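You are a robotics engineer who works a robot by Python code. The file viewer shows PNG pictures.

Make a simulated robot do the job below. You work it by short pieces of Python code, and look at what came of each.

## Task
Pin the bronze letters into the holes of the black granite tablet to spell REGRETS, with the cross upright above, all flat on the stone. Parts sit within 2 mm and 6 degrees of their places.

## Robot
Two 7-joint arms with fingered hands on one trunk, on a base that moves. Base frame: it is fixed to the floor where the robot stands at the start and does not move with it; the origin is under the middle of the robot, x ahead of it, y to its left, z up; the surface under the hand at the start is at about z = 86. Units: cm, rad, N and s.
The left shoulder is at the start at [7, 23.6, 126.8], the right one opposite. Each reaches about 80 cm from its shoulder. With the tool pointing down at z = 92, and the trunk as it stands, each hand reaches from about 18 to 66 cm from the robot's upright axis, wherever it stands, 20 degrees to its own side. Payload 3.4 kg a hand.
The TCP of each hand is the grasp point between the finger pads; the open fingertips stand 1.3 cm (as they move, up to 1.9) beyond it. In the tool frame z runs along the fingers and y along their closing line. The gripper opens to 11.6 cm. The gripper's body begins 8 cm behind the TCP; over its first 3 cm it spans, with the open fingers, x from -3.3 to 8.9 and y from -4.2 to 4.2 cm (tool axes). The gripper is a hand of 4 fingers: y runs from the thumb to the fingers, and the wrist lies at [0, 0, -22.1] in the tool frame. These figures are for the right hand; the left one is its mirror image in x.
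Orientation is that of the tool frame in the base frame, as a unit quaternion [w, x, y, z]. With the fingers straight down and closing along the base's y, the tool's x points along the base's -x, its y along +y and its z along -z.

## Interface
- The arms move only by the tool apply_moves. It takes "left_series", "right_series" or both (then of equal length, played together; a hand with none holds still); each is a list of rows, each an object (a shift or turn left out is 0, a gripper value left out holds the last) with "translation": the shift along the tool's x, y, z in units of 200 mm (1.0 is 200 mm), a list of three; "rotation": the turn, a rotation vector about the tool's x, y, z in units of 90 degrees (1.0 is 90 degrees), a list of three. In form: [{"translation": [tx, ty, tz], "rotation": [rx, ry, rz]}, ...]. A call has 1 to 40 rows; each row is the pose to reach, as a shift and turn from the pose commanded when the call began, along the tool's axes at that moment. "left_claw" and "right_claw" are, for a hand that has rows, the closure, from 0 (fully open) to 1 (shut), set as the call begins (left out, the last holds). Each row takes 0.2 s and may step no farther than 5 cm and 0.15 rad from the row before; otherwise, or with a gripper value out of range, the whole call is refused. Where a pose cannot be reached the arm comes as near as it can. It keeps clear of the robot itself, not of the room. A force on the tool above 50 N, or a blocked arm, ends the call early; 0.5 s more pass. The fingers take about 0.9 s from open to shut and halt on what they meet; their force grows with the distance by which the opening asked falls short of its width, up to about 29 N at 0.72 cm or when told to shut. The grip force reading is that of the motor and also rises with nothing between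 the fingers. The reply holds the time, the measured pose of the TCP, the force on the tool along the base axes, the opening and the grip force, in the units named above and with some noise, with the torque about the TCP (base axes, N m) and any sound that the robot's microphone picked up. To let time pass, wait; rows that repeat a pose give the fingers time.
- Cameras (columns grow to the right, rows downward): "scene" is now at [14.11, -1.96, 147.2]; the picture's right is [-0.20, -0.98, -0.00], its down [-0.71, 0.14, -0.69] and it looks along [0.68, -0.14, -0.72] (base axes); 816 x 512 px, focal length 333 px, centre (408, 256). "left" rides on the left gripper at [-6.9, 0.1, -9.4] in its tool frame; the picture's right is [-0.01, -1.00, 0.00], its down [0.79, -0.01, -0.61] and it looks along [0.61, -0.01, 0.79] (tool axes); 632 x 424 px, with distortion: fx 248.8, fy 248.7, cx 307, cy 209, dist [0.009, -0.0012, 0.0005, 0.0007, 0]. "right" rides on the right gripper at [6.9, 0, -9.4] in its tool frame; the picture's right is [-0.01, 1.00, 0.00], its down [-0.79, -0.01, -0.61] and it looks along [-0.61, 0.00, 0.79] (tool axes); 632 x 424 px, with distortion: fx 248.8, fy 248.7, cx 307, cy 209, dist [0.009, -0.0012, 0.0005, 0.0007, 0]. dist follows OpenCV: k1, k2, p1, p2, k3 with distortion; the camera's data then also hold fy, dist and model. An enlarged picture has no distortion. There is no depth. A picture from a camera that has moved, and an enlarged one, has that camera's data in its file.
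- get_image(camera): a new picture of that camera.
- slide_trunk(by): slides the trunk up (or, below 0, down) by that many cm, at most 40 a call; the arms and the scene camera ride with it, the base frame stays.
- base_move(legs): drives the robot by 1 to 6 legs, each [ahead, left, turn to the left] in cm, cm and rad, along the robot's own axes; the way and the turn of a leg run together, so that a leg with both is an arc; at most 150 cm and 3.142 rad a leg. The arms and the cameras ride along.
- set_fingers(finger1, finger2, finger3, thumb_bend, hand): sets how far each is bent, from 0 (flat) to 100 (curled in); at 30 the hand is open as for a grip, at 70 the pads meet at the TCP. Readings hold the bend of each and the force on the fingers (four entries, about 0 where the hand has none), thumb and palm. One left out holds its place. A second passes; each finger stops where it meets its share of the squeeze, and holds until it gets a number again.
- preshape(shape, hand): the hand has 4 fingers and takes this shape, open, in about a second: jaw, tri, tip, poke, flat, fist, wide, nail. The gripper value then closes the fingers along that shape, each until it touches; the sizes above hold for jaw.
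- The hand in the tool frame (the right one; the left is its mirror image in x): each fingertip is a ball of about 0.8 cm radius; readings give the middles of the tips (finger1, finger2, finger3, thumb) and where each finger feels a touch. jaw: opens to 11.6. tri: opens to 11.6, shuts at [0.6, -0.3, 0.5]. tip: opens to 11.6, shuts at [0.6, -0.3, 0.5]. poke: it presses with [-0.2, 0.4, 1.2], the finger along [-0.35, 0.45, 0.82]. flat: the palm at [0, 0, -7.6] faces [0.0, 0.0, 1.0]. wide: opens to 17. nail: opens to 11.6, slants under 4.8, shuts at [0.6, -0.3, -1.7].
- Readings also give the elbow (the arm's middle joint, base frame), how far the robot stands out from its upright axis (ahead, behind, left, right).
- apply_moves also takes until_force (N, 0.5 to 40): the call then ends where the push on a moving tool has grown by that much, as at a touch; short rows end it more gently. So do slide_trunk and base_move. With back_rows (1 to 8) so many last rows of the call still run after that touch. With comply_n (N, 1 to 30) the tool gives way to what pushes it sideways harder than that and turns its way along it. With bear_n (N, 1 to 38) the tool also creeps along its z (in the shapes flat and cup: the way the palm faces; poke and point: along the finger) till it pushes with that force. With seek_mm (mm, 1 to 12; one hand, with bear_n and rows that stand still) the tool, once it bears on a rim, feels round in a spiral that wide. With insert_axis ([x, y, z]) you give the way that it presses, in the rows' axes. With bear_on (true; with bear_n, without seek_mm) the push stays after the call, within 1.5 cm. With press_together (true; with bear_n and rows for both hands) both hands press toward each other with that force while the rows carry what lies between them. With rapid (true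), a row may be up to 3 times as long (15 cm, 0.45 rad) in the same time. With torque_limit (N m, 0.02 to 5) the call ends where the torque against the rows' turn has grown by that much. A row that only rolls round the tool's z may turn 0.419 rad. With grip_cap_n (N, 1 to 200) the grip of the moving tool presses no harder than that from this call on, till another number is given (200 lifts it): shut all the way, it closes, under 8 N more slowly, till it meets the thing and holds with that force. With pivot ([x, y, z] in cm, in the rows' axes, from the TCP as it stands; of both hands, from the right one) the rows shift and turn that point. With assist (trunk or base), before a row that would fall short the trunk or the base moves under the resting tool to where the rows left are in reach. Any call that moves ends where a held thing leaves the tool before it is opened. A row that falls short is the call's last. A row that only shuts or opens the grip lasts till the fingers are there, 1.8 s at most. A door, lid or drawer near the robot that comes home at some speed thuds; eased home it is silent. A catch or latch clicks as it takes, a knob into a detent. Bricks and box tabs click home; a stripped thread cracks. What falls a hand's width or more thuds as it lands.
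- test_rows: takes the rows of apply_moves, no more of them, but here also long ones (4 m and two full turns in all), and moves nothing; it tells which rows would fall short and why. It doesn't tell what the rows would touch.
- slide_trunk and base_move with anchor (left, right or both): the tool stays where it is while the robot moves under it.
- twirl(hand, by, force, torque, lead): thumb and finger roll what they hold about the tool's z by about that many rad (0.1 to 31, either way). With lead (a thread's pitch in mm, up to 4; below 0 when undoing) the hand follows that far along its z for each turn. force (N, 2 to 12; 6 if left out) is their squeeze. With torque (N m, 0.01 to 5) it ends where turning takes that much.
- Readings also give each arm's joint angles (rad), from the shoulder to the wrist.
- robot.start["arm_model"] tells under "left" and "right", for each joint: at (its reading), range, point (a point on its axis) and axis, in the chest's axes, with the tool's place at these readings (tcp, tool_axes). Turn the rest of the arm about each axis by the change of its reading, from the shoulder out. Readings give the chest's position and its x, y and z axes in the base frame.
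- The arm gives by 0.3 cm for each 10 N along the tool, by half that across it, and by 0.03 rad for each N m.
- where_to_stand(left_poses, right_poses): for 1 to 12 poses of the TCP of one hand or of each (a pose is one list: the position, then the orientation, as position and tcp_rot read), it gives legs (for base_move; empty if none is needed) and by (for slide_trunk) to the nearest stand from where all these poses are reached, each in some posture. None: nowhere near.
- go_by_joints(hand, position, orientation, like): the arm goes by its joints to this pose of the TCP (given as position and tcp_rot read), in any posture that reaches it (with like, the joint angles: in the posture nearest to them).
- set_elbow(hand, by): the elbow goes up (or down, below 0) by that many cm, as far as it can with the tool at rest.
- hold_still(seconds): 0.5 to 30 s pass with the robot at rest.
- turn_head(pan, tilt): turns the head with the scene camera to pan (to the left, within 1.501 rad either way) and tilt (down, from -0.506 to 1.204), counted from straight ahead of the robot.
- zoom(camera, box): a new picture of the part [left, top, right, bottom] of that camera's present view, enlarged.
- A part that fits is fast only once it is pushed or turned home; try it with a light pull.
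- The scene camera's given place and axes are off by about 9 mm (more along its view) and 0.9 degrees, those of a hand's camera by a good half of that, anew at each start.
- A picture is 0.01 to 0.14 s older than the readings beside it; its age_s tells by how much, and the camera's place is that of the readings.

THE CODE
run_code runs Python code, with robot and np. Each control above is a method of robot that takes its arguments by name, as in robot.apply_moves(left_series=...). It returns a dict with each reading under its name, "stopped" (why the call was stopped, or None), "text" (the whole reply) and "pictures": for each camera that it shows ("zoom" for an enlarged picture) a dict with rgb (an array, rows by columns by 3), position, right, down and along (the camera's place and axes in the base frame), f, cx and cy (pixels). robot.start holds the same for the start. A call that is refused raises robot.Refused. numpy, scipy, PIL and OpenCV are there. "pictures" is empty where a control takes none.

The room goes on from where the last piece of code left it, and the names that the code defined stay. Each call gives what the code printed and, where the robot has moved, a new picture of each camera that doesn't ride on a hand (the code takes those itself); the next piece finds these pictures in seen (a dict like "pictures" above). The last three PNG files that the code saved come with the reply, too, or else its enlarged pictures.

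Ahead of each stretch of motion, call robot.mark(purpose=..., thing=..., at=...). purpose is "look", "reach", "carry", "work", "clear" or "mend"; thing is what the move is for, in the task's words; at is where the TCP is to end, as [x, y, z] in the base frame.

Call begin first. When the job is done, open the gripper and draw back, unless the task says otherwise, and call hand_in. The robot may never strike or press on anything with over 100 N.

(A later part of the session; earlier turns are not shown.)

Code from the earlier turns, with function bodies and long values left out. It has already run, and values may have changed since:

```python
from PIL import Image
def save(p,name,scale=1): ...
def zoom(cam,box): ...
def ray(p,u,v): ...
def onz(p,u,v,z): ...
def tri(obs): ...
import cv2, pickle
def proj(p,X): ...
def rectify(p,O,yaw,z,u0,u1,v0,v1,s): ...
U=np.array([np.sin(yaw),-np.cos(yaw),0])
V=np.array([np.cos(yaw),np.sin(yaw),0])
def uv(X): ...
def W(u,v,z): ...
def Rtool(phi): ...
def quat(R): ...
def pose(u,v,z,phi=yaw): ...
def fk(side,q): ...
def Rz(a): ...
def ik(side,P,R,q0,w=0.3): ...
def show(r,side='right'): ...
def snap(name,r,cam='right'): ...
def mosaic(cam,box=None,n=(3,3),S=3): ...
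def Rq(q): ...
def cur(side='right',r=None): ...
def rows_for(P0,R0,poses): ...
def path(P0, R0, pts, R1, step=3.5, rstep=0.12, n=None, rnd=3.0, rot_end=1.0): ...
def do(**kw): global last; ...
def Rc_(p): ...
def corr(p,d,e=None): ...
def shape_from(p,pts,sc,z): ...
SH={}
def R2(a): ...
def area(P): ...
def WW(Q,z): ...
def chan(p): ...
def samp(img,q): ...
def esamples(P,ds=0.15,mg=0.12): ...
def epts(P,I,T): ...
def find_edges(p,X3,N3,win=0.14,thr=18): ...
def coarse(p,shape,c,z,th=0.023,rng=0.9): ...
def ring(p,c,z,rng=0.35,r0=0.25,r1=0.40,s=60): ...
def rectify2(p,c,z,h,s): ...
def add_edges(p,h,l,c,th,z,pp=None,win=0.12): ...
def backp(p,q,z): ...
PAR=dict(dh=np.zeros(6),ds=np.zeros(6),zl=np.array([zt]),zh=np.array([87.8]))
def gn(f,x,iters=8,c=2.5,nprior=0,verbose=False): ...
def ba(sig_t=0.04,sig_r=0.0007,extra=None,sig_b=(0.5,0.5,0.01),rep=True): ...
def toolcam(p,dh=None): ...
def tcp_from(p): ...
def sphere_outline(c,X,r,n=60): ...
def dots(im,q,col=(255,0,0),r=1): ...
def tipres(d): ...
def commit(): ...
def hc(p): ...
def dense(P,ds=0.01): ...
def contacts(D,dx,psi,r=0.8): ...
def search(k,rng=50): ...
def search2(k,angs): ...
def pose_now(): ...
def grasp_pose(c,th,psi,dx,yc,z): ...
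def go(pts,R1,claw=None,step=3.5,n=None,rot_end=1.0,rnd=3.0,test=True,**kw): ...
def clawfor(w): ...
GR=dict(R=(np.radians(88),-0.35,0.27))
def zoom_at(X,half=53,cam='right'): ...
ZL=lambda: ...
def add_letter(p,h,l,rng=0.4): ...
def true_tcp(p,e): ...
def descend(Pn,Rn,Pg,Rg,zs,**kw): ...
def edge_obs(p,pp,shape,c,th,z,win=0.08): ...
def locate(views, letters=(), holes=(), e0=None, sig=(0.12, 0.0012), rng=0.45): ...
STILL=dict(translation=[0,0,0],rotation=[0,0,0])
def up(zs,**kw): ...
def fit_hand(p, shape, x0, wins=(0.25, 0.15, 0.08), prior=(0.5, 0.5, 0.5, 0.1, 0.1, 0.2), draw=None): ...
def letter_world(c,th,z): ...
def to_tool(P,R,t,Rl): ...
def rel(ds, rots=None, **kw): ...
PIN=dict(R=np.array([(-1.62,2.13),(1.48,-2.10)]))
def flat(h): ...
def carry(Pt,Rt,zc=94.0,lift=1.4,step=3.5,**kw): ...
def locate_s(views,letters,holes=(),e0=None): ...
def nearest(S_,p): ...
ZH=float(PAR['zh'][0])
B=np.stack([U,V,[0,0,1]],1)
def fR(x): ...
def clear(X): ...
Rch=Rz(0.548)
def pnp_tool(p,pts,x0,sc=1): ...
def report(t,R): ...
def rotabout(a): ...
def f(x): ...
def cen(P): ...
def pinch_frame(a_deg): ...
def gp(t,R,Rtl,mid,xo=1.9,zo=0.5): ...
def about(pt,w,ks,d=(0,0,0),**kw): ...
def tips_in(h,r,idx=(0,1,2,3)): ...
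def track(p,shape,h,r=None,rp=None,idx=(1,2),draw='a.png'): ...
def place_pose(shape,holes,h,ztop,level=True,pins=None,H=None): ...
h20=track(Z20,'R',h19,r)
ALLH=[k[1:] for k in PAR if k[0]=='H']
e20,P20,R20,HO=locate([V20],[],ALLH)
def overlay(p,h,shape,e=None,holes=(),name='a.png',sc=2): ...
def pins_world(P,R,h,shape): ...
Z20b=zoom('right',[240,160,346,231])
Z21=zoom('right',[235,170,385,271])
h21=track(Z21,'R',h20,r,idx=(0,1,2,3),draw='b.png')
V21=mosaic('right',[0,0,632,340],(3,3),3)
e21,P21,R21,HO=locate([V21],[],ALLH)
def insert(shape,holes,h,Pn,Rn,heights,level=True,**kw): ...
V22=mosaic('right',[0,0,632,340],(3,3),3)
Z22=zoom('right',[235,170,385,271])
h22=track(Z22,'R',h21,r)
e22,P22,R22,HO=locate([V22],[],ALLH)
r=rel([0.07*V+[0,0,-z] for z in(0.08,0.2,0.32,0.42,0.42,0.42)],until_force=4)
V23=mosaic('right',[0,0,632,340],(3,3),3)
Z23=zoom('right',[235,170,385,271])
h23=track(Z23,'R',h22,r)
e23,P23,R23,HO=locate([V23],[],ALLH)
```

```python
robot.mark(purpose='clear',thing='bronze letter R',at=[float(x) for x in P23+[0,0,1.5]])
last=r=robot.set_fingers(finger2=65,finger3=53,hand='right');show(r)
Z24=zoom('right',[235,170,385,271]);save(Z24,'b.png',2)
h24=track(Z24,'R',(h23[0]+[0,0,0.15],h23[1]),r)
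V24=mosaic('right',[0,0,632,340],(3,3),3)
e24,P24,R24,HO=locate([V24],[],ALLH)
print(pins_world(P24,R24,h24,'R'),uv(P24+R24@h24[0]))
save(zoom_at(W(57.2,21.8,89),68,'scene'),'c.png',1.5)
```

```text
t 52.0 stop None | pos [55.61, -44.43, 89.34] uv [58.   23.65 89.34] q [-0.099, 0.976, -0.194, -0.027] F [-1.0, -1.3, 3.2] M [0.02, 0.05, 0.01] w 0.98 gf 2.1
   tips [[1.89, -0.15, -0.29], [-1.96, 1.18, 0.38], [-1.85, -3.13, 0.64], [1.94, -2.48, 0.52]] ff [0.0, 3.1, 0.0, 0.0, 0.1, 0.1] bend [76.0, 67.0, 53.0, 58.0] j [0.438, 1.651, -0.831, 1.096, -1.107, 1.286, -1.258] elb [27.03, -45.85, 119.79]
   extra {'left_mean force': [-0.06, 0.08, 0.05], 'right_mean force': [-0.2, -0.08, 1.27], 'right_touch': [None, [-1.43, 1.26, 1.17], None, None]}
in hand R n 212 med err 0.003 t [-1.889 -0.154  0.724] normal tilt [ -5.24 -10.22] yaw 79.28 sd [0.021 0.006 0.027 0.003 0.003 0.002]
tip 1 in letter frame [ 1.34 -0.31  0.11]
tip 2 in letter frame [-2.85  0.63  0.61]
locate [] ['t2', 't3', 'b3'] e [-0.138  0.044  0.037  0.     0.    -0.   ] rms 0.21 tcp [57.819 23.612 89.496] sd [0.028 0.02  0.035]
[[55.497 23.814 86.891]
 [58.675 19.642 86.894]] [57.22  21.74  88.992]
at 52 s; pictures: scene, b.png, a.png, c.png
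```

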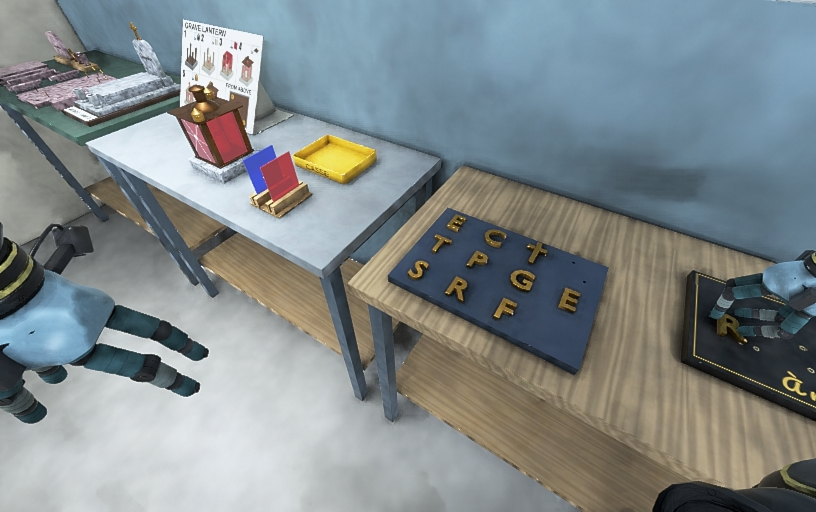

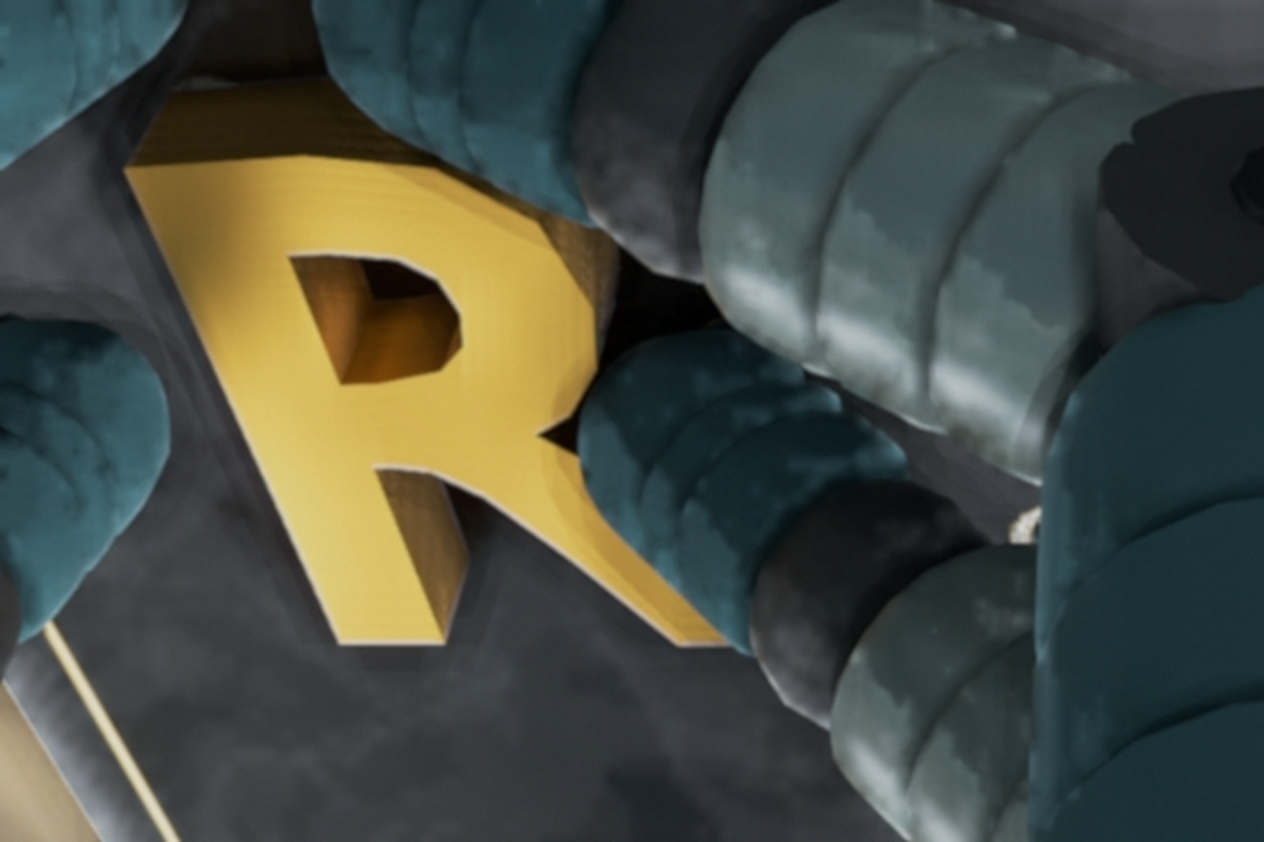

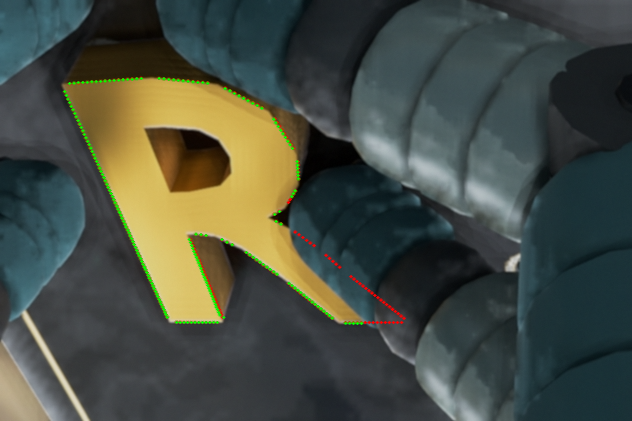

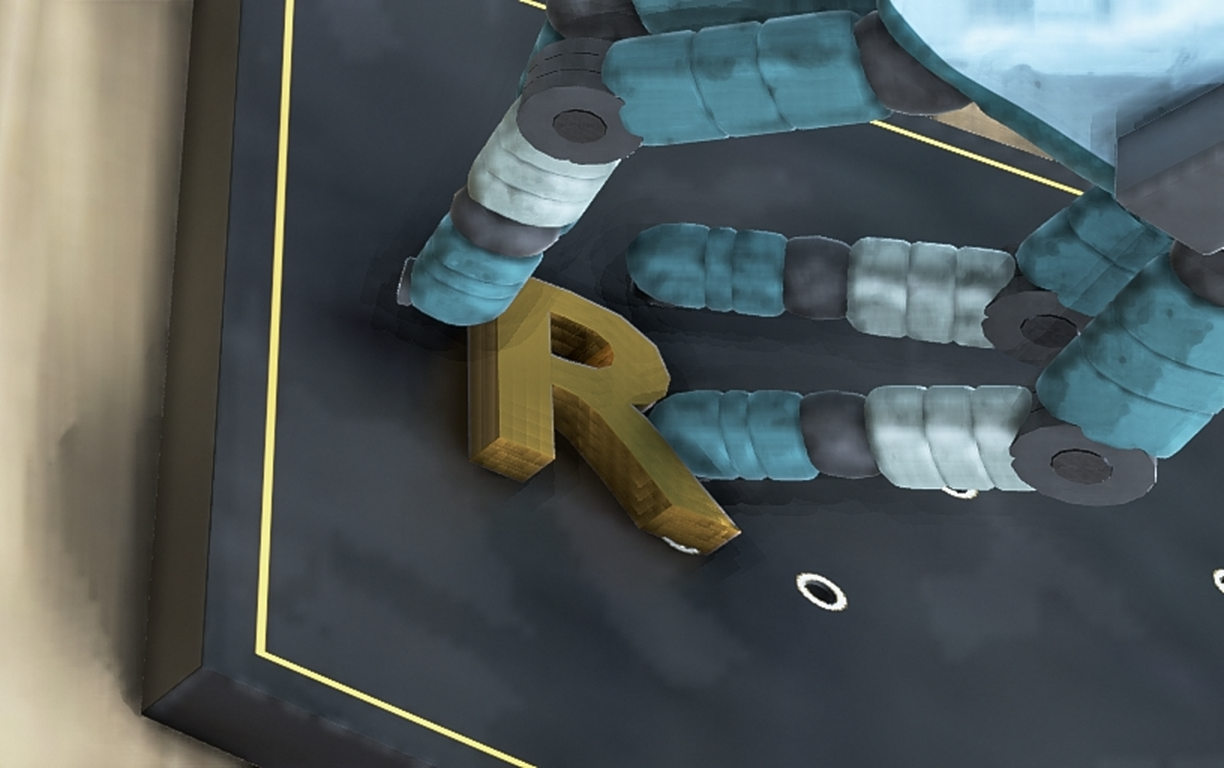

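```python
r=rel([0.15*U+[0,0,0.5],0.2*U+[0,0,1.4],0.2*U+[0,0,2.4]])
V25=mosaic('right',[0,0,632,340],(3,3),3);save(V25,'b.png',0.7)
e25,P25,R25,HO=locate([V25],[],ALLH)
Z25=zoom('right',[235,130,385,231])
x0=to_tool(P25,R25,P24+R24@h24[0],R24@h24[1]);h25=track(Z25,'R',x0)
def world_letter(P,R,h):
    t=uv(P+R@h[0]);M=B.T@R@h[1];print('letter at',t.round(3),'yaw %.2f'%np.degrees(np.arctan2(M[1,0],M[0,0])),'tilt',np.degrees(M[:2,2]).round(2));return t,np.arctan2(M[1,0],M[0,0])
world_letter(P25,R25,h25)
print(SH['E'].round(2).tolist(),contacts(dense(SH['E']),0,np.pi/2))
GR['E']=(np.pi/2,0.0,0.02)
Pg,Rg=grasp_pose(PAR['IE1'][:2],PAR['IE1'][2],*GR['E'],92.2)
robot.mark(purpose='reach',thing='bronze letter E',at=[float(x) for x in Pg-[0,0,2.7]])
P0,R0=pose_now()
r=go([P0+[0,0,1.2]-2*U,Pg+[0,0,1.0]+2*U,Pg],Rg,claw=clawfor(4.0),step=4.2)
d=Rch.T@(14*V)
last=r=robot.base_move(legs=[[float(d[0]),float(d[1]),0.0]],anchor='right');show(r);print(r['robot x, y, heading'])
V26=mosaic('right',[0,0,632,340],(3,3),3);save(V26,'c.png',0.7)
```

```text
t 53.2 stop None | pos [55.65, -44.3, 91.64] uv [57.86 23.66 91.64] q [-0.099, 0.976, -0.194, -0.027] F [-0.7, -0.1, -0.6] M [-0.01, -0.01, -0.01] w 0.98 gf 0.0
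   tips [[1.89, -0.15, -0.29], [-1.93, 1.6, 0.38], [-1.88, -3.3, 0.52], [1.94, -2.48, 0.52]] ff [0.1, 0.0, 0.0, 0.1, 0.0, 0.1] bend [76.0, 65.0, 53.0, 58.0] j [0.452, 1.693, -0.81, 1.122, -1.1, 1.325, -1.244] elb [26.54, -45.78, 120.8]
   extra {"right joints allow a turn about the tool's z of": [4.189, -1.745]}
locate [] ['t2', 't3', 'b3', 't4'] e [-0.165  0.276  0.084  0.     0.001 -0.001] rms 0.29 tcp [57.872 23.598 91.807] sd [0.025 0.021 0.032]
in hand R n 157 med err 0.002 t [-1.744  0.191  3.119] normal tilt [ -4.48 -10.12] yaw 78.87 sd [0.061 0.019 0.106 0.006 0.01  0.004]
letter at [57.165 21.671 88.876] yaw 1.45 tilt [0.38 0.64]
[[-1.44, 2.36], [-1.43, -2.37], [1.41, -2.36], [1.43, -1.52], [-0.52, -1.52], [-0.54, -0.4], [1.29, -0.4], [1.3, 0.44], [-0.53, 0.46], [-0.54, 1.52], [1.36, 1.52], [1.36, 2.37]] [[ 2.236 -0.323]
 [-2.221 -0.678]
 [ 2.244 -0.172]
 [-2.157 -0.222]]
t 56.5 stop None | pos [50.15, -16.33, 92.35] uv [31.73 12.27 92.35] q [0.002, 0.995, -0.101, 0.001] F [0.4, 0.4, -0.6] M [0.01, -0.03, 0.03] w 4.0 gf 0.1
   tips [[1.93, 2.86, 0.47], [-1.9, 2.86, 0.44], [-1.88, -2.82, 0.52], [1.86, -2.78, 0.49]] ff [0.0, 0.0, 0.0, 0.0, 0.0, 0.0] bend [56.0, 56.0, 56.0, 56.0] j [0.614, 1.213, -0.579, 1.84, -1.84, 1.71, -0.37] elb [31.16, -40.09, 111.45]
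   extra {"right joints allow a turn about the tool's z of": [3.491, -2.618]}
   cam-tcp uv [31.826 12.223 92.37 ] err [ 0.088 -0.048  0.17 ] rot err [-0.27 -0.11  0.08]
t 60.0 stop None | pos [49.93, -16.27, 92.36] uv [31.72 12.04 92.36] q [0.002, 0.995, -0.101, 0.001] F [0.3, -0.6, 0.2] M [0.01, 0.0, -0.01] w 4.0 gf 0.0
   tips [[1.93, 2.86, 0.47], [-1.9, 2.86, 0.44], [-1.88, -2.82, 0.52], [1.86, -2.78, 0.49]] ff [0.0, 0.0, 0.0, 0.1, 0.0, 0.0] bend [56.0, 56.0, 56.0, 56.0] j [0.457, 1.363, -0.572, 2.365, -1.782, 1.632, 0.068] elb [42.87, -45.81, 113.41]
[6.31, -9.76, 0.546]
at 60 s; pictures: scene, b.png, a.png, c.png
```

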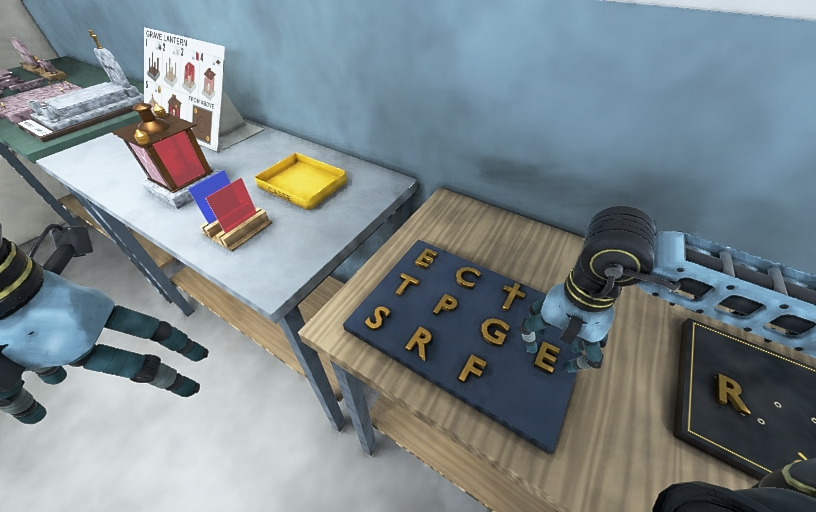

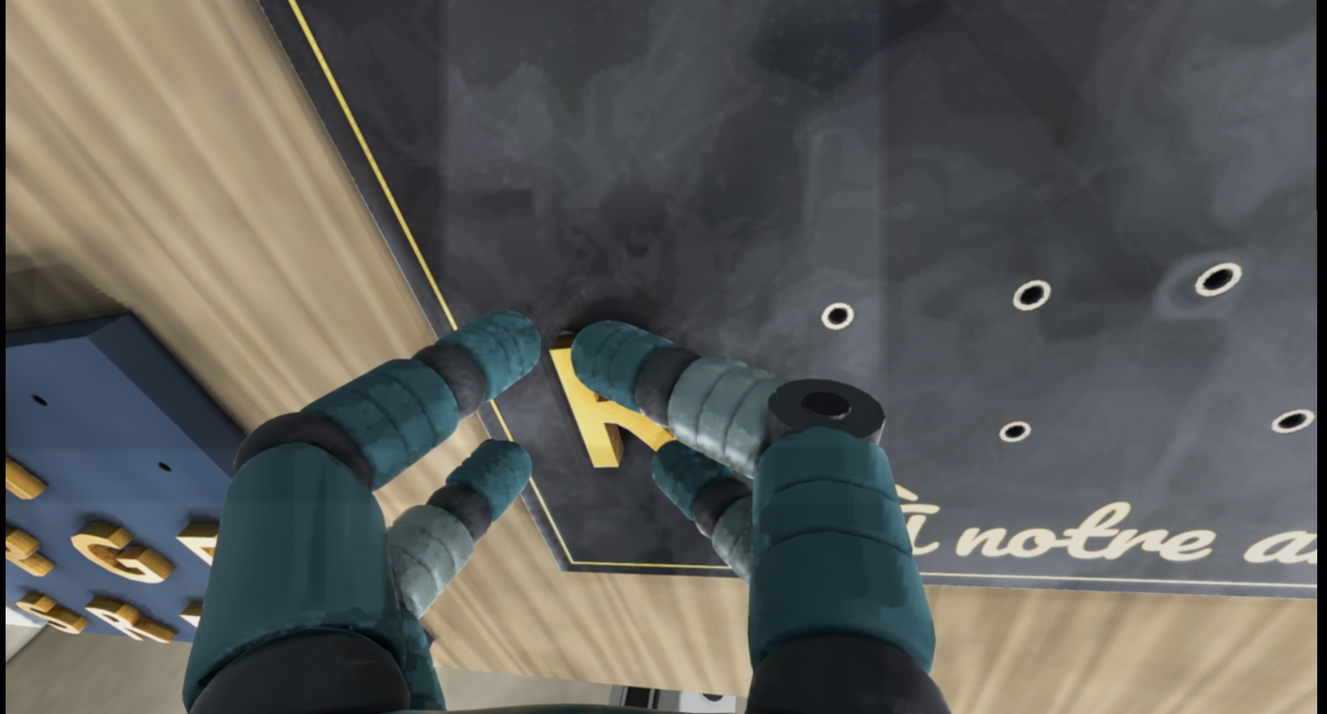

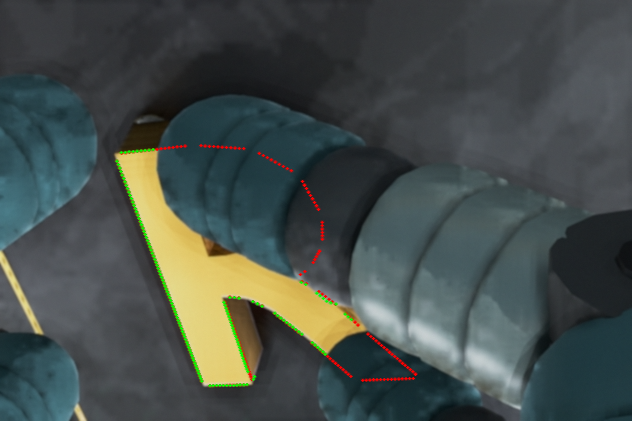

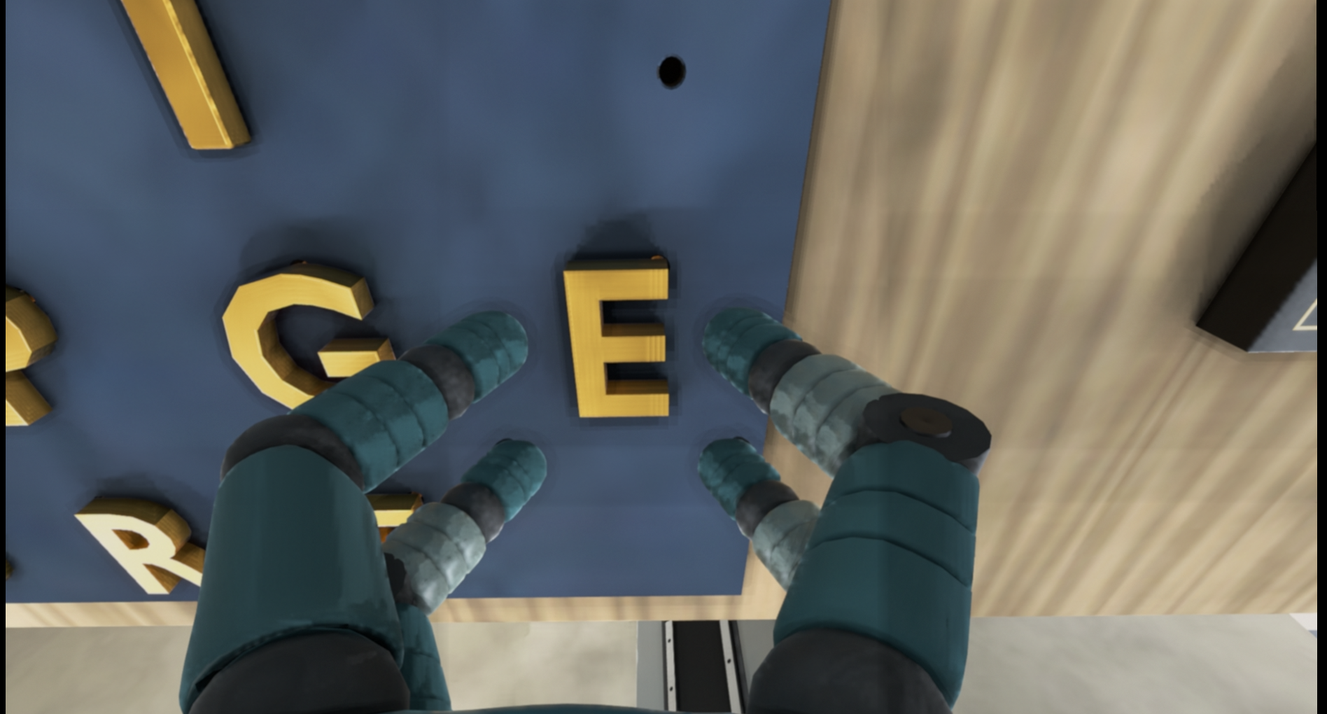

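```python
def measure_letter(l,others,V=None):
    V=V or mosaic('right',[0,0,632,340],(3,3),3)
    e,P,R,_=locate([V],[l]+list(others))
    return e,P,R,V
def to_pad(l,Pn,Rn,g,zend=89.25,f=2.0):
    Pg,Rg=grasp_pose(PAR['I'+l][:2],PAR['I'+l][2],*g,89.5)
    z0=Pn[2];zs=[z for z in np.arange(z0-0.35,90.0,-0.5)]+[89.85,89.7]+list(np.arange(89.6,zend-0.01,-0.07))
    r=descend(Pn,Rn,Pg,Rg,zs,until_force=f);return r,Pg,Rg
e26,P26,R26,_=measure_letter('E1',['R2'],V26)
r,Pg,Rg=to_pad('E1',P26,R26,GR['E'])
Z27=zoom('right',[215,130,385,244])
x0=to_tool(Pg,Rg,*letter_world(PAR['IE1'][:2],PAR['IE1'][2],ZL()));print(x0[0])
h27=track(Z27,'E',x0,r,idx=(0,1,2,3))
```

```text
locate [('E1', 204), ('R2', 83)] [] e [-0.08   0.1    0.049  0.     0.001  0.   ] rms 0.13 tcp [31.786 12.068 92.523] sd [0.018 0.012 0.026]
t 63.0 stop stopped in row 13 (right hand): the force on the tool changed by as much as was asked; the commanded pose now lies on the row's line, as far along as the tool got | pos [50.23, -16.24, 89.35] uv [31.63 12.33 89.35] q [-0.001, 0.995, -0.102, 0.0] F [0.4, 0.1, 1.9] M [-0.04, 0.02, 0.0] w 4.0 gf 0.1
   tips [[1.93, 2.86, 0.47], [-1.9, 2.86, 0.44], [-1.9, -2.72, 0.5], [1.86, -2.78, 0.49]] ff [1.1, 0.1, 0.3, 0.0, 0.1, 0.1] bend [56.0, 56.0, 56.0, 56.0] j [0.401, 1.349, -0.621, 2.332, -1.862, 1.559, 0.051] elb [42.92, -46.16, 112.88]
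   extra {'right_touch': [[1.92, 3.08, 1.34], None, None, None], "right joints allow a turn about the tool's z of": [2.967, -2.967], 'stopped in row 13 (right hand)': "the force on the tool changed by as much as was asked; the commanded pose now lies on the row's line, as far along as the tool got"}
[-0.     0.02   0.423]
in hand E n 335 med err 0.003 t [-0.002  0.074  0.456] normal tilt [ 0.06 -0.11] yaw 90.03 sd [0.01  0.003 0.016 0.004 0.002 0.001]
tip 0 in letter frame [ 2.78  1.93 -0.02]
tip 1 in letter frame [ 2.79 -1.9   0.01]
tip 2 in letter frame [-2.79 -1.9  -0.04]
tip 3 in letter frame [-2.86  1.86 -0.03]
at 63 s; pictures: scene, a.png
```

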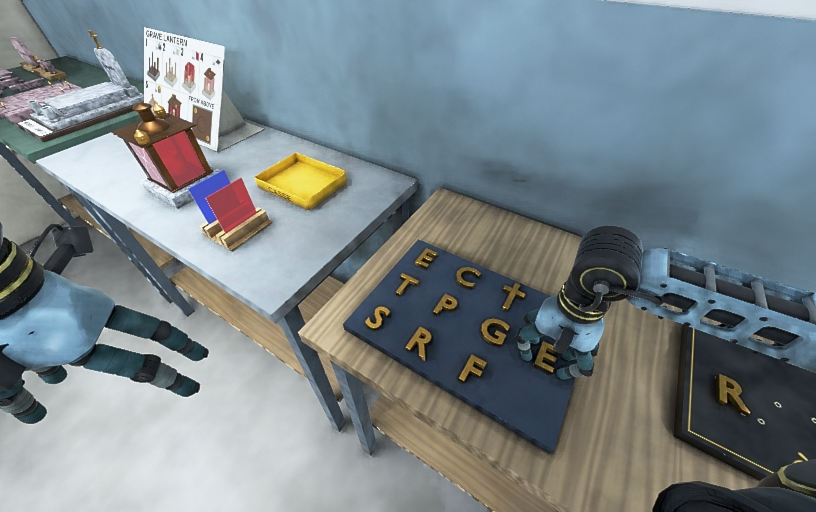

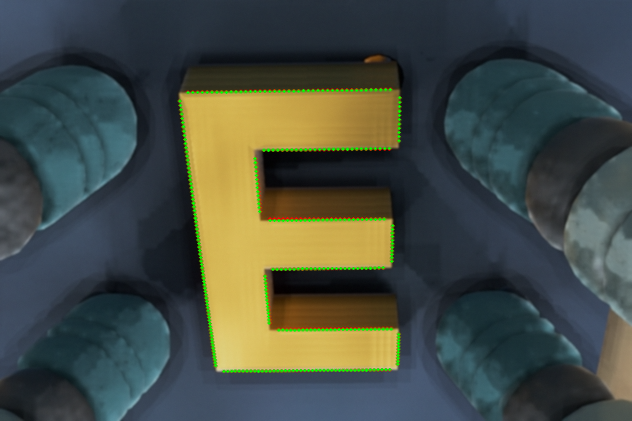

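```python
last=r=robot.set_fingers(finger1=70,finger2=70,finger3=70,thumb_bend=70,hand='right');show(r)
Z28=zoom('right',[215,130,385,244])
h28=track(Z28,'E',h27,r,idx=(0,1,2,3))
```

```text
t 64.2 stop None | pos [50.16, -15.88, 89.72] uv [31.29 12.18 89.72] q [-0.006, 0.995, -0.099, 0.003] F [0.9, 3.9, 9.6] M [0.23, -0.17, 0.06] w 2.61 gf 10.6
   tips [[1.91, 2.54, 0.76], [-1.9, 2.2, 0.81], [-1.87, -1.78, 0.69], [1.87, -1.57, 0.87]] ff [1.3, 4.8, 4.2, 0.1, 11.5, 0.0] bend [58.0, 59.0, 62.0, 69.0] j [0.403, 1.354, -0.614, 2.339, -1.859, 1.553, 0.051] elb [42.65, -45.85, 112.49]
   extra {'left_mean force': [-0.35, -0.22, -0.15], 'right_mean force': [0.56, 2.07, 6.82], 'right_touch': [[2.0, 1.82, 0.85], [-1.83, 1.58, 0.79], [-1.94, -1.28, 0.82], [1.69, -1.69, 1.57]]}
in hand E n 272 med err 0.004 t [0.034 0.339 0.792] normal tilt [ 0.39 -0.62] yaw 93.47 sd [0.016 0.004 0.026 0.006 0.004 0.004]
tip 0 in letter frame [2.08 2.01 0.02]
tip 1 in letter frame [ 1.97 -1.82 -0.05]
tip 2 in letter frame [-2.   -2.03  0.11]
tip 3 in letter frame [-2.02  1.72 -0.04]
at 64 s; pictures: scene, a.png
```

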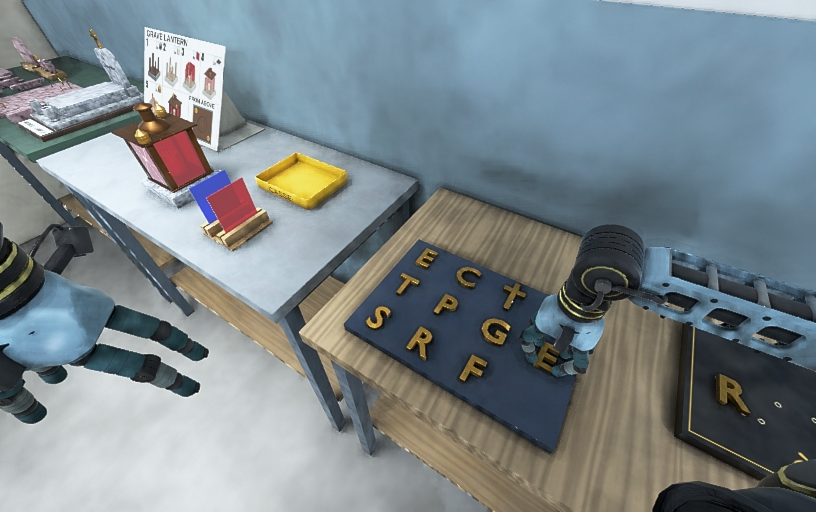

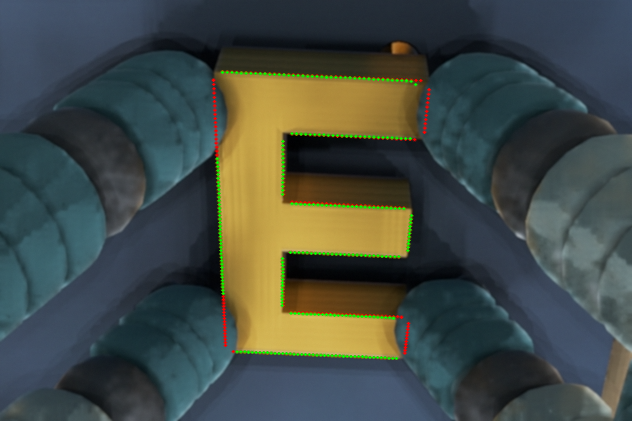

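```python
robot.mark(purpose='carry',thing='bronze letter E',at=[float(x) for x in W(62.1,21.9,90)])
r=rel([[0,0,0.15],[0,0,0.4],[0,0,0.65],[0,0,0.8],[0,0,0.8]])
Z29=zoom('right',[215,130,385,244])
h29=track(Z29,'E',h28,r,idx=(0,1,2,3))
V29=mosaic('right',[0,0,632,340],(3,3),3);e29,P29,R29,_=locate([V29],['R2','X','F']);world_letter(P29,R29,h29)
save(zoom_at(W(31.7,12.3,89),68,'scene'),'c.png',1.5)
```

```text
t 65.5 stop None | pos [50.2, -16.04, 90.31] uv [31.44 12.26 90.31] q [-0.004, 0.995, -0.1, -0.001] F [0.4, 4.5, 4.1] M [0.03, 0.06, 0.01] w 2.15 gf 4.7
   tips [[1.91, 2.07, 0.7], [-1.93, 1.64, 0.56], [-1.93, -1.57, 0.55], [1.93, -1.46, 0.84]] ff [0.5, 3.0, 2.3, 0.1, 4.6, 0.0] bend [60.0, 64.0, 64.0, 70.0] j [0.415, 1.356, -0.606, 2.339, -1.836, 1.573, 0.049] elb [42.43, -45.86, 113.01]
   extra {'right_touch': [[1.89, 1.83, 1.45], [-1.85, 1.58, 1.37], [-1.85, -1.02, 0.9], [1.92, -0.86, 1.03]], "right joints allow a turn about the tool's z of": [2.967, -2.967]}
in hand E n 232 med err 0.004 t [0.027 0.479 1.111] normal tilt [-0.33  9.58] yaw 92.14 sd [0.022 0.004 0.035 0.007 0.005 0.003]
tip 0 in letter frame [1.43 1.94 0.66]
tip 1 in letter frame [ 1.12 -1.91  0.75]
tip 2 in letter frame [-2.04 -2.03  0.22]
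tip 3 in letter frame [-2.03  1.83 -0.07]
locate [('R2', 84)] [] e [-0.127  0.026  0.176  0.     0.001  0.   ] rms 0.18 tcp [31.452 12.199 90.345] sd [0.052 0.085 0.053]
letter at [31.925 12.231 89.232] yaw -1.01 tilt [9.81 0.11]
at 66 s; pictures: scene, a.png, c.png
```

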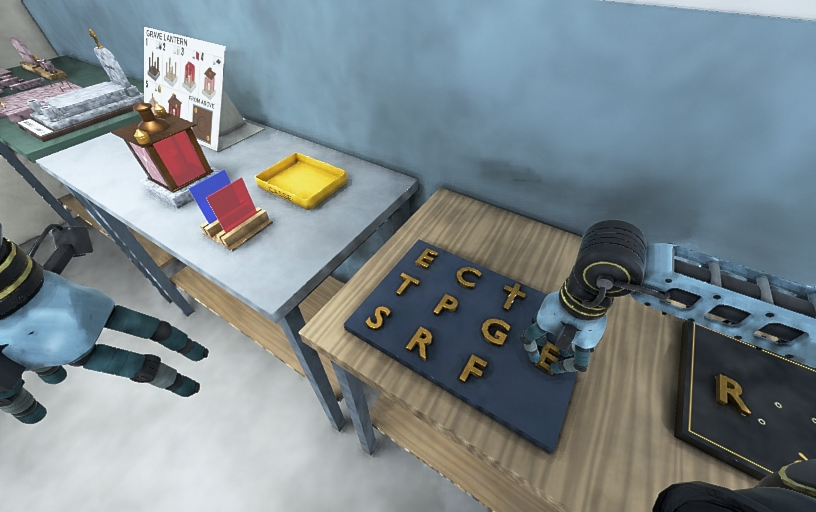

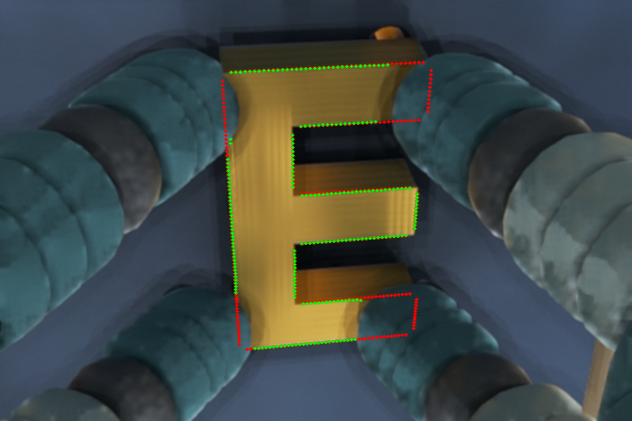

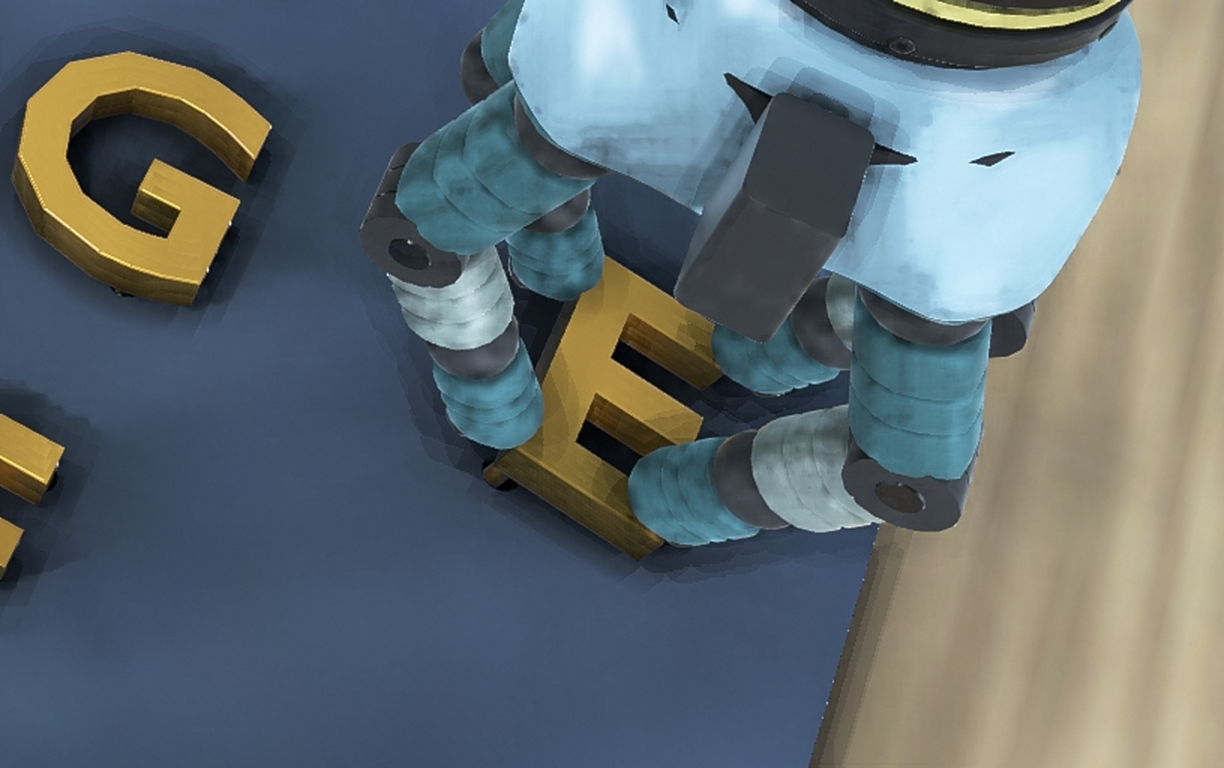

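```python
robot.mark(purpose='mend',thing='bronze letter E',at=[float(x) for x in W(31.75,12.27,88)])
r=rel([[0,0,0],[0,0,0.1],0.2*U+[0,0,0.7],0.3*U+[0,0,1.4]],right_claw=clawfor(4.6))
last=r=robot.preshape(shape='nail',hand='right');show(r)
r=do(right_series=[STILL],right_claw=clawfor(4.2))
V30=mosaic('right',[0,0,632,340],(3,3),3);save(V30,'a.png',0.7)
save(zoom_at(W(31.7,12.3,92),68,'scene'),'c.png',1.5)
```

```text
t 67.8 stop None | pos [50.2, -16.63, 91.6] uv [32.01 12.38 91.6 ] q [-0.001, 0.995, -0.102, -0.001] F [0.6, 0.5, 1.4] M [-0.01, 0.03, -0.03] w 4.73 gf 0.0
   tips [[1.91, 3.19, 0.46], [-1.86, 3.12, 0.52], [-1.86, -3.23, 0.54], [1.9, -3.22, 0.54]] ff [0.1, 0.0, 0.0, 0.0, 0.0, 0.0] bend [54.0, 54.0, 54.0, 54.0] j [0.429, 1.386, -0.579, 2.358, -1.791, 1.587, 0.054] elb [42.83, -46.55, 113.81]
   extra {"right joints allow a turn about the tool's z of": [2.967, -2.967]}
t 68.7 stop None | pos [50.2, -16.62, 91.6] uv [32.   12.38 91.6 ] q [-0.001, 0.995, -0.102, -0.001] F [1.2, 0.3, 0.3] M [0.0, -0.01, 0.02] w 11.53 gf 0.1
   tips [[1.84, 6.56, 0.56], [-1.79, 6.51, 0.53], [-1.9, -6.46, 0.48], [1.92, -6.53, 0.46]] ff [0.0, 0.0, 0.0, 0.0, 0.0, 0.0] bend [31.0, 31.0, 31.0, 28.0] j [0.431, 1.384, -0.579, 2.358, -1.789, 1.588, 0.054] elb [42.83, -46.34, 113.39]
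t 70.6 stop None | pos [50.2, -16.62, 91.59] uv [32.   12.38 91.59] q [-0.001, 0.995, -0.102, -0.001] F [-0.5, 0.2, 0.3] M [-0.03, 0.02, 0.03] w 4.24 gf 0.0
   tips [[1.91, 2.64, -1.44], [-1.87, 2.68, -1.5], [-1.92, -2.54, -1.48], [1.95, -2.76, -1.47]] ff [0.0, 0.0, 0.1, 0.0, 0.0, 0.1] bend [60.0, 60.0, 60.0, 48.0] j [0.431, 1.384, -0.579, 2.358, -1.791, 1.588, 0.054] elb [42.83, -46.34, 113.39]
   extra {'left_mean force': [0.09, 0.1, 0.05], 'right_mean force': [0.05, -0.08, -0.02], "right joints allow a turn about the tool's z of": [2.967, -2.967]}
at 71 s; pictures: scene, a.png, c.png
```

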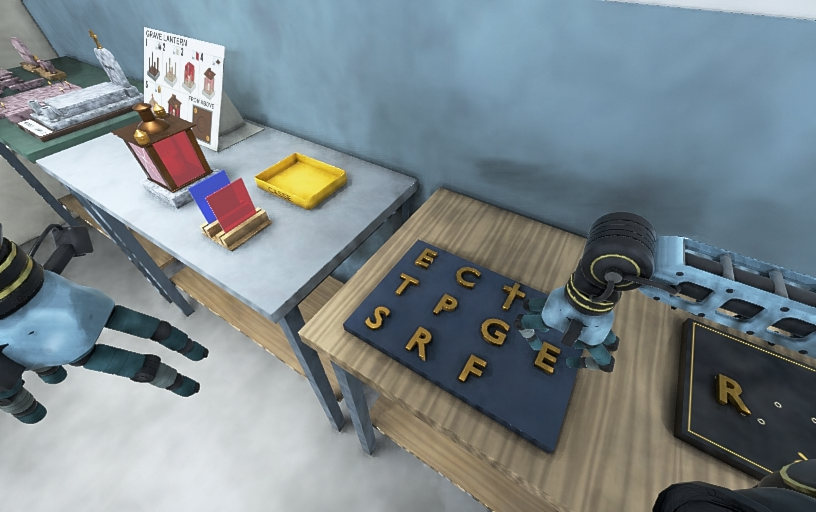

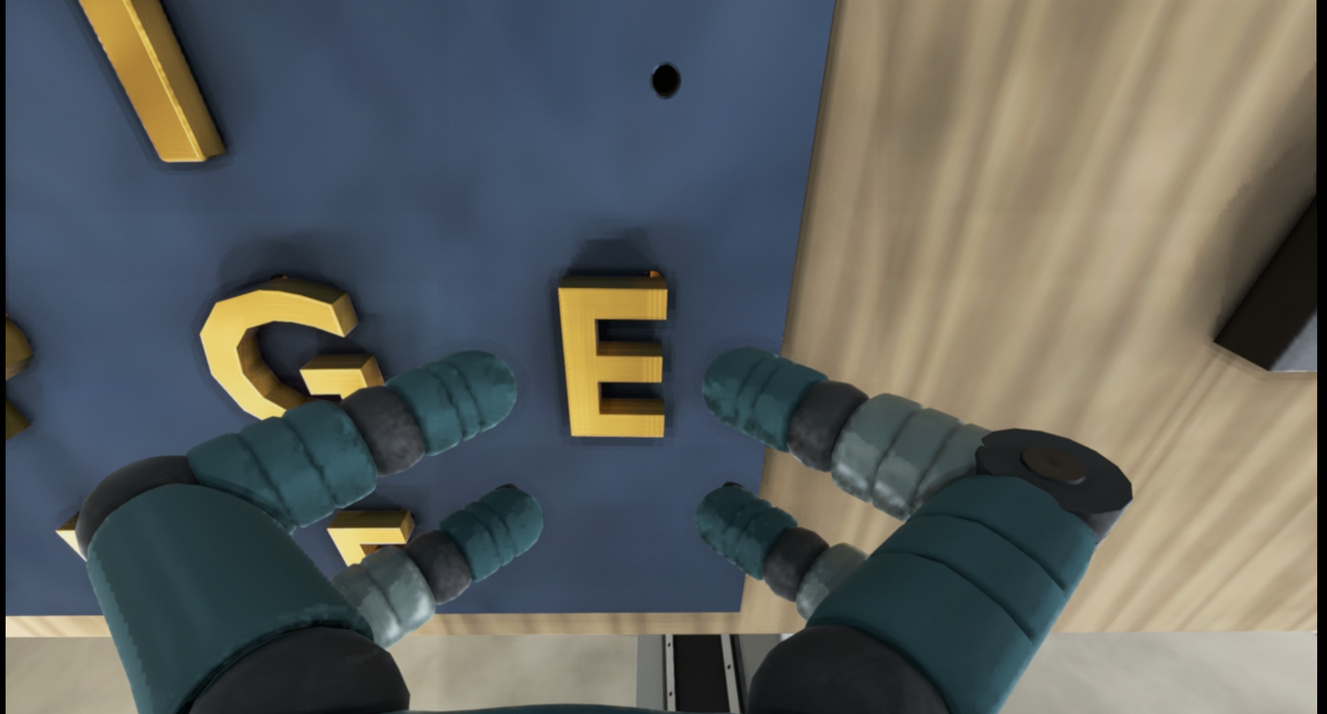

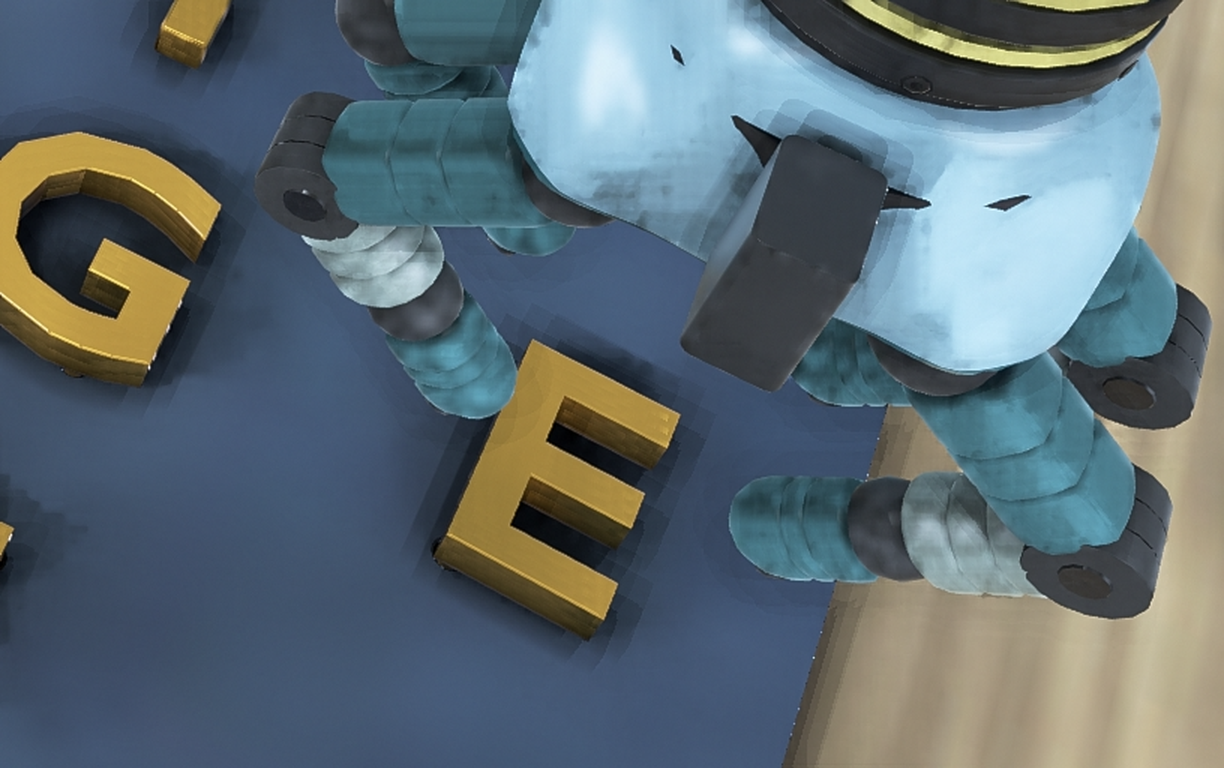

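```python
Z30=zoom('right',[215,110,385,224])
e30,P30,R30,_=locate([V30],['R2','X','F'])
h30=track(Z30,'E',to_tool(P30,R30,*letter_world(PAR['IE1'][:2],PAR['IE1'][2],ZL())))
t,th=world_letter(P30,R30,h30)
def to_pad2(c,th,Pn,Rn,g,zc=87.62,f=3.0,**kw):
    Pg,Rg=grasp_pose(c,th,*g,zc)
    zs=[z for z in np.arange(Pn[2]-0.35,zc+0.5,-0.5)]+[zc+0.35,zc+0.2]+list(np.arange(zc+0.1,zc-0.4,-0.07))
    r=descend(Pn,Rn,Pg,Rg,zs,until_force=f,**kw);return r,Pg,Rg
dz=ZL()-t[2];print(dz)
r,Pg,Rg=to_pad2(t[:2],th,P30,R30,GR['E'])
Z31=zoom('right',[205,150,395,277])
x0=to_tool(Pg,Rg,*letter_world(t[:2],th,ZL()));print(x0[0])
h31=track(Z31,'E',x0,r,idx=(0,1,2,3))
```

```text
locate [('F', 75)] [] e [-0.047 -0.051  0.002 -0.     0.     0.   ] rms 0.1 tcp [32.002 12.246 91.689] sd [0.063 0.074 0.068]
in hand E n 335 med err 0.003 t [-0.001 -0.154  2.624] normal tilt [ 0.04 -0.01] yaw 91.74 sd [0.01  0.003 0.019 0.005 0.003 0.001]
letter at [31.844 12.236 89.066] yaw -0.85 tilt [0.1  0.18]
0.011097540267428485
t 74.1 stop stopped in row 15 (right hand): the force on the tool changed by as much as was asked; the commanded pose now lies on the row's line, as far along as the tool got | pos [50.11, -16.37, 87.5] uv [31.78 12.24 87.5 ] q [0.0, 0.993, -0.116, 0.002] F [0.3, -0.4, 0.3] M [0.0, -0.03, 0.0] w 4.24 gf 0.1
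   tips [[1.83, 2.72, -1.52], [-1.87, 2.68, -1.5], [-1.88, -2.69, -1.51], [1.95, -2.76, -1.47]] ff [0.0, 0.0, 0.1, 0.0, 0.0, 0.1] bend [60.0, 60.0, 59.0, 48.0] j [0.368, 1.335, -0.651, 2.314, -1.922, 1.525, 0.079] elb [42.74, -45.79, 111.92]
   extra {"right joints allow a turn about the tool's z of": [3.142, -2.967], 'stopped in row 15 (right hand)': "the force on the tool changed by as much as was asked; the commanded pose now lies on the row's line, as far along as the tool got"}
[ 0.     0.02  -1.457]
in hand E n 335 med err 0.003 t [-0.017  0.03  -1.45 ] normal tilt [0.27 0.11] yaw 89.95 sd [0.01  0.003 0.013 0.003 0.002 0.001]
tip 0 in letter frame [2.69 1.84 0.08]
tip 1 in letter frame [ 2.65 -1.86  0.05]
tip 2 in letter frame [-2.72 -1.86  0.05]
tip 3 in letter frame [-2.79  1.97  0.02]
at 74 s; pictures: scene, a.png
```

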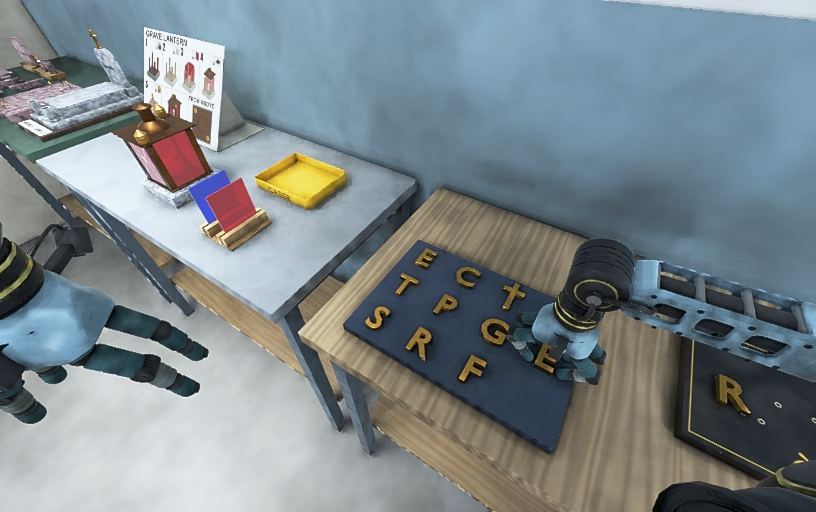

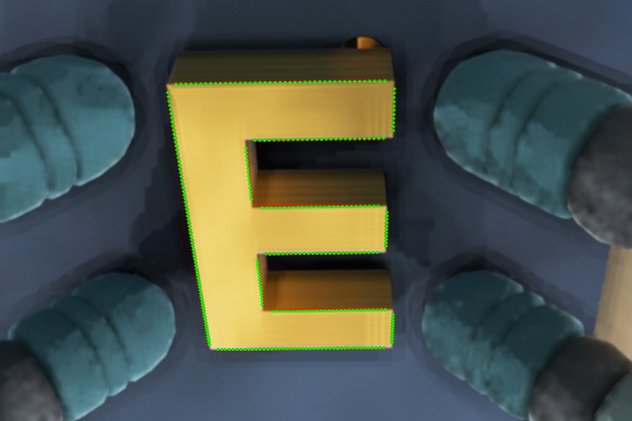

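```python
r=do(right_series=[STILL]*2,right_claw=1.0,grip_cap_n=8,bear_n=3)
Z32=zoom('right',[205,150,395,277])
h32=track(Z32,'E',h31,r,idx=(0,1,2,3))
def touches(h,r):
    for i,t in enumerate(r.get('right_touch') or []):
        if t: print('touch',i,(h[1].T@(np.array(t)-h[0])).round(2),'from tip',(np.array(t)-r['right_fingertips'][i]).round(2))
touches(h32,r)
```

```text
t 75.9 stop None | pos [50.13, -16.29, 87.64] uv [31.7  12.24 87.64] q [0.001, 0.993, -0.115, 0.003] F [1.2, 0.0, 6.3] M [-0.03, 0.02, 0.03] w 2.23 gf 5.1
   tips [[1.85, 1.81, -1.84], [-1.9, 1.82, -1.88], [-1.92, -1.8, -1.97], [1.88, -1.73, -1.9]] ff [1.8, 2.4, 2.1, 0.0, 2.2, 0.0] bend [69.0, 69.0, 69.0, 48.0] j [0.37, 1.335, -0.649, 2.316, -1.92, 1.527, 0.079] elb [42.74, -45.79, 111.92]
   extra {'left_mean force': [-0.38, -0.08, -0.08], 'right_mean force': [0.39, 0.15, 3.97], 'right_touch': [[1.84, 1.37, -1.22], [-1.92, 1.43, -1.28], [-1.89, -1.43, -1.22], [1.85, -1.41, -1.29]], "right joints allow a turn about the tool's z of": [3.142, -2.967]}
in hand E n 242 med err 0.004 t [ 0.01   0.025 -1.309] normal tilt [ 0.36 -0.17] yaw 90.02 sd [0.018 0.005 0.023 0.006 0.003 0.005]
tip 0 in letter frame [1.79 1.84 0.54]
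tip 1 in letter frame [ 1.8  -1.91  0.55]
tip 2 in letter frame [-1.82 -1.93  0.65]
tip 3 in letter frame [-1.75  1.87  0.61]
touch 0 [ 1.34  1.83 -0.08] from tip [-0.01 -0.44  0.62]
touch 1 [ 1.41 -1.93 -0.05] from tip [-0.02 -0.39  0.6 ]
touch 2 [-1.45 -1.9  -0.1 ] from tip [0.03 0.37 0.75]
touch 3 [-1.44  1.84 -0.  ] from tip [-0.03  0.32  0.61]
at 76 s; pictures: scene, a.png
```

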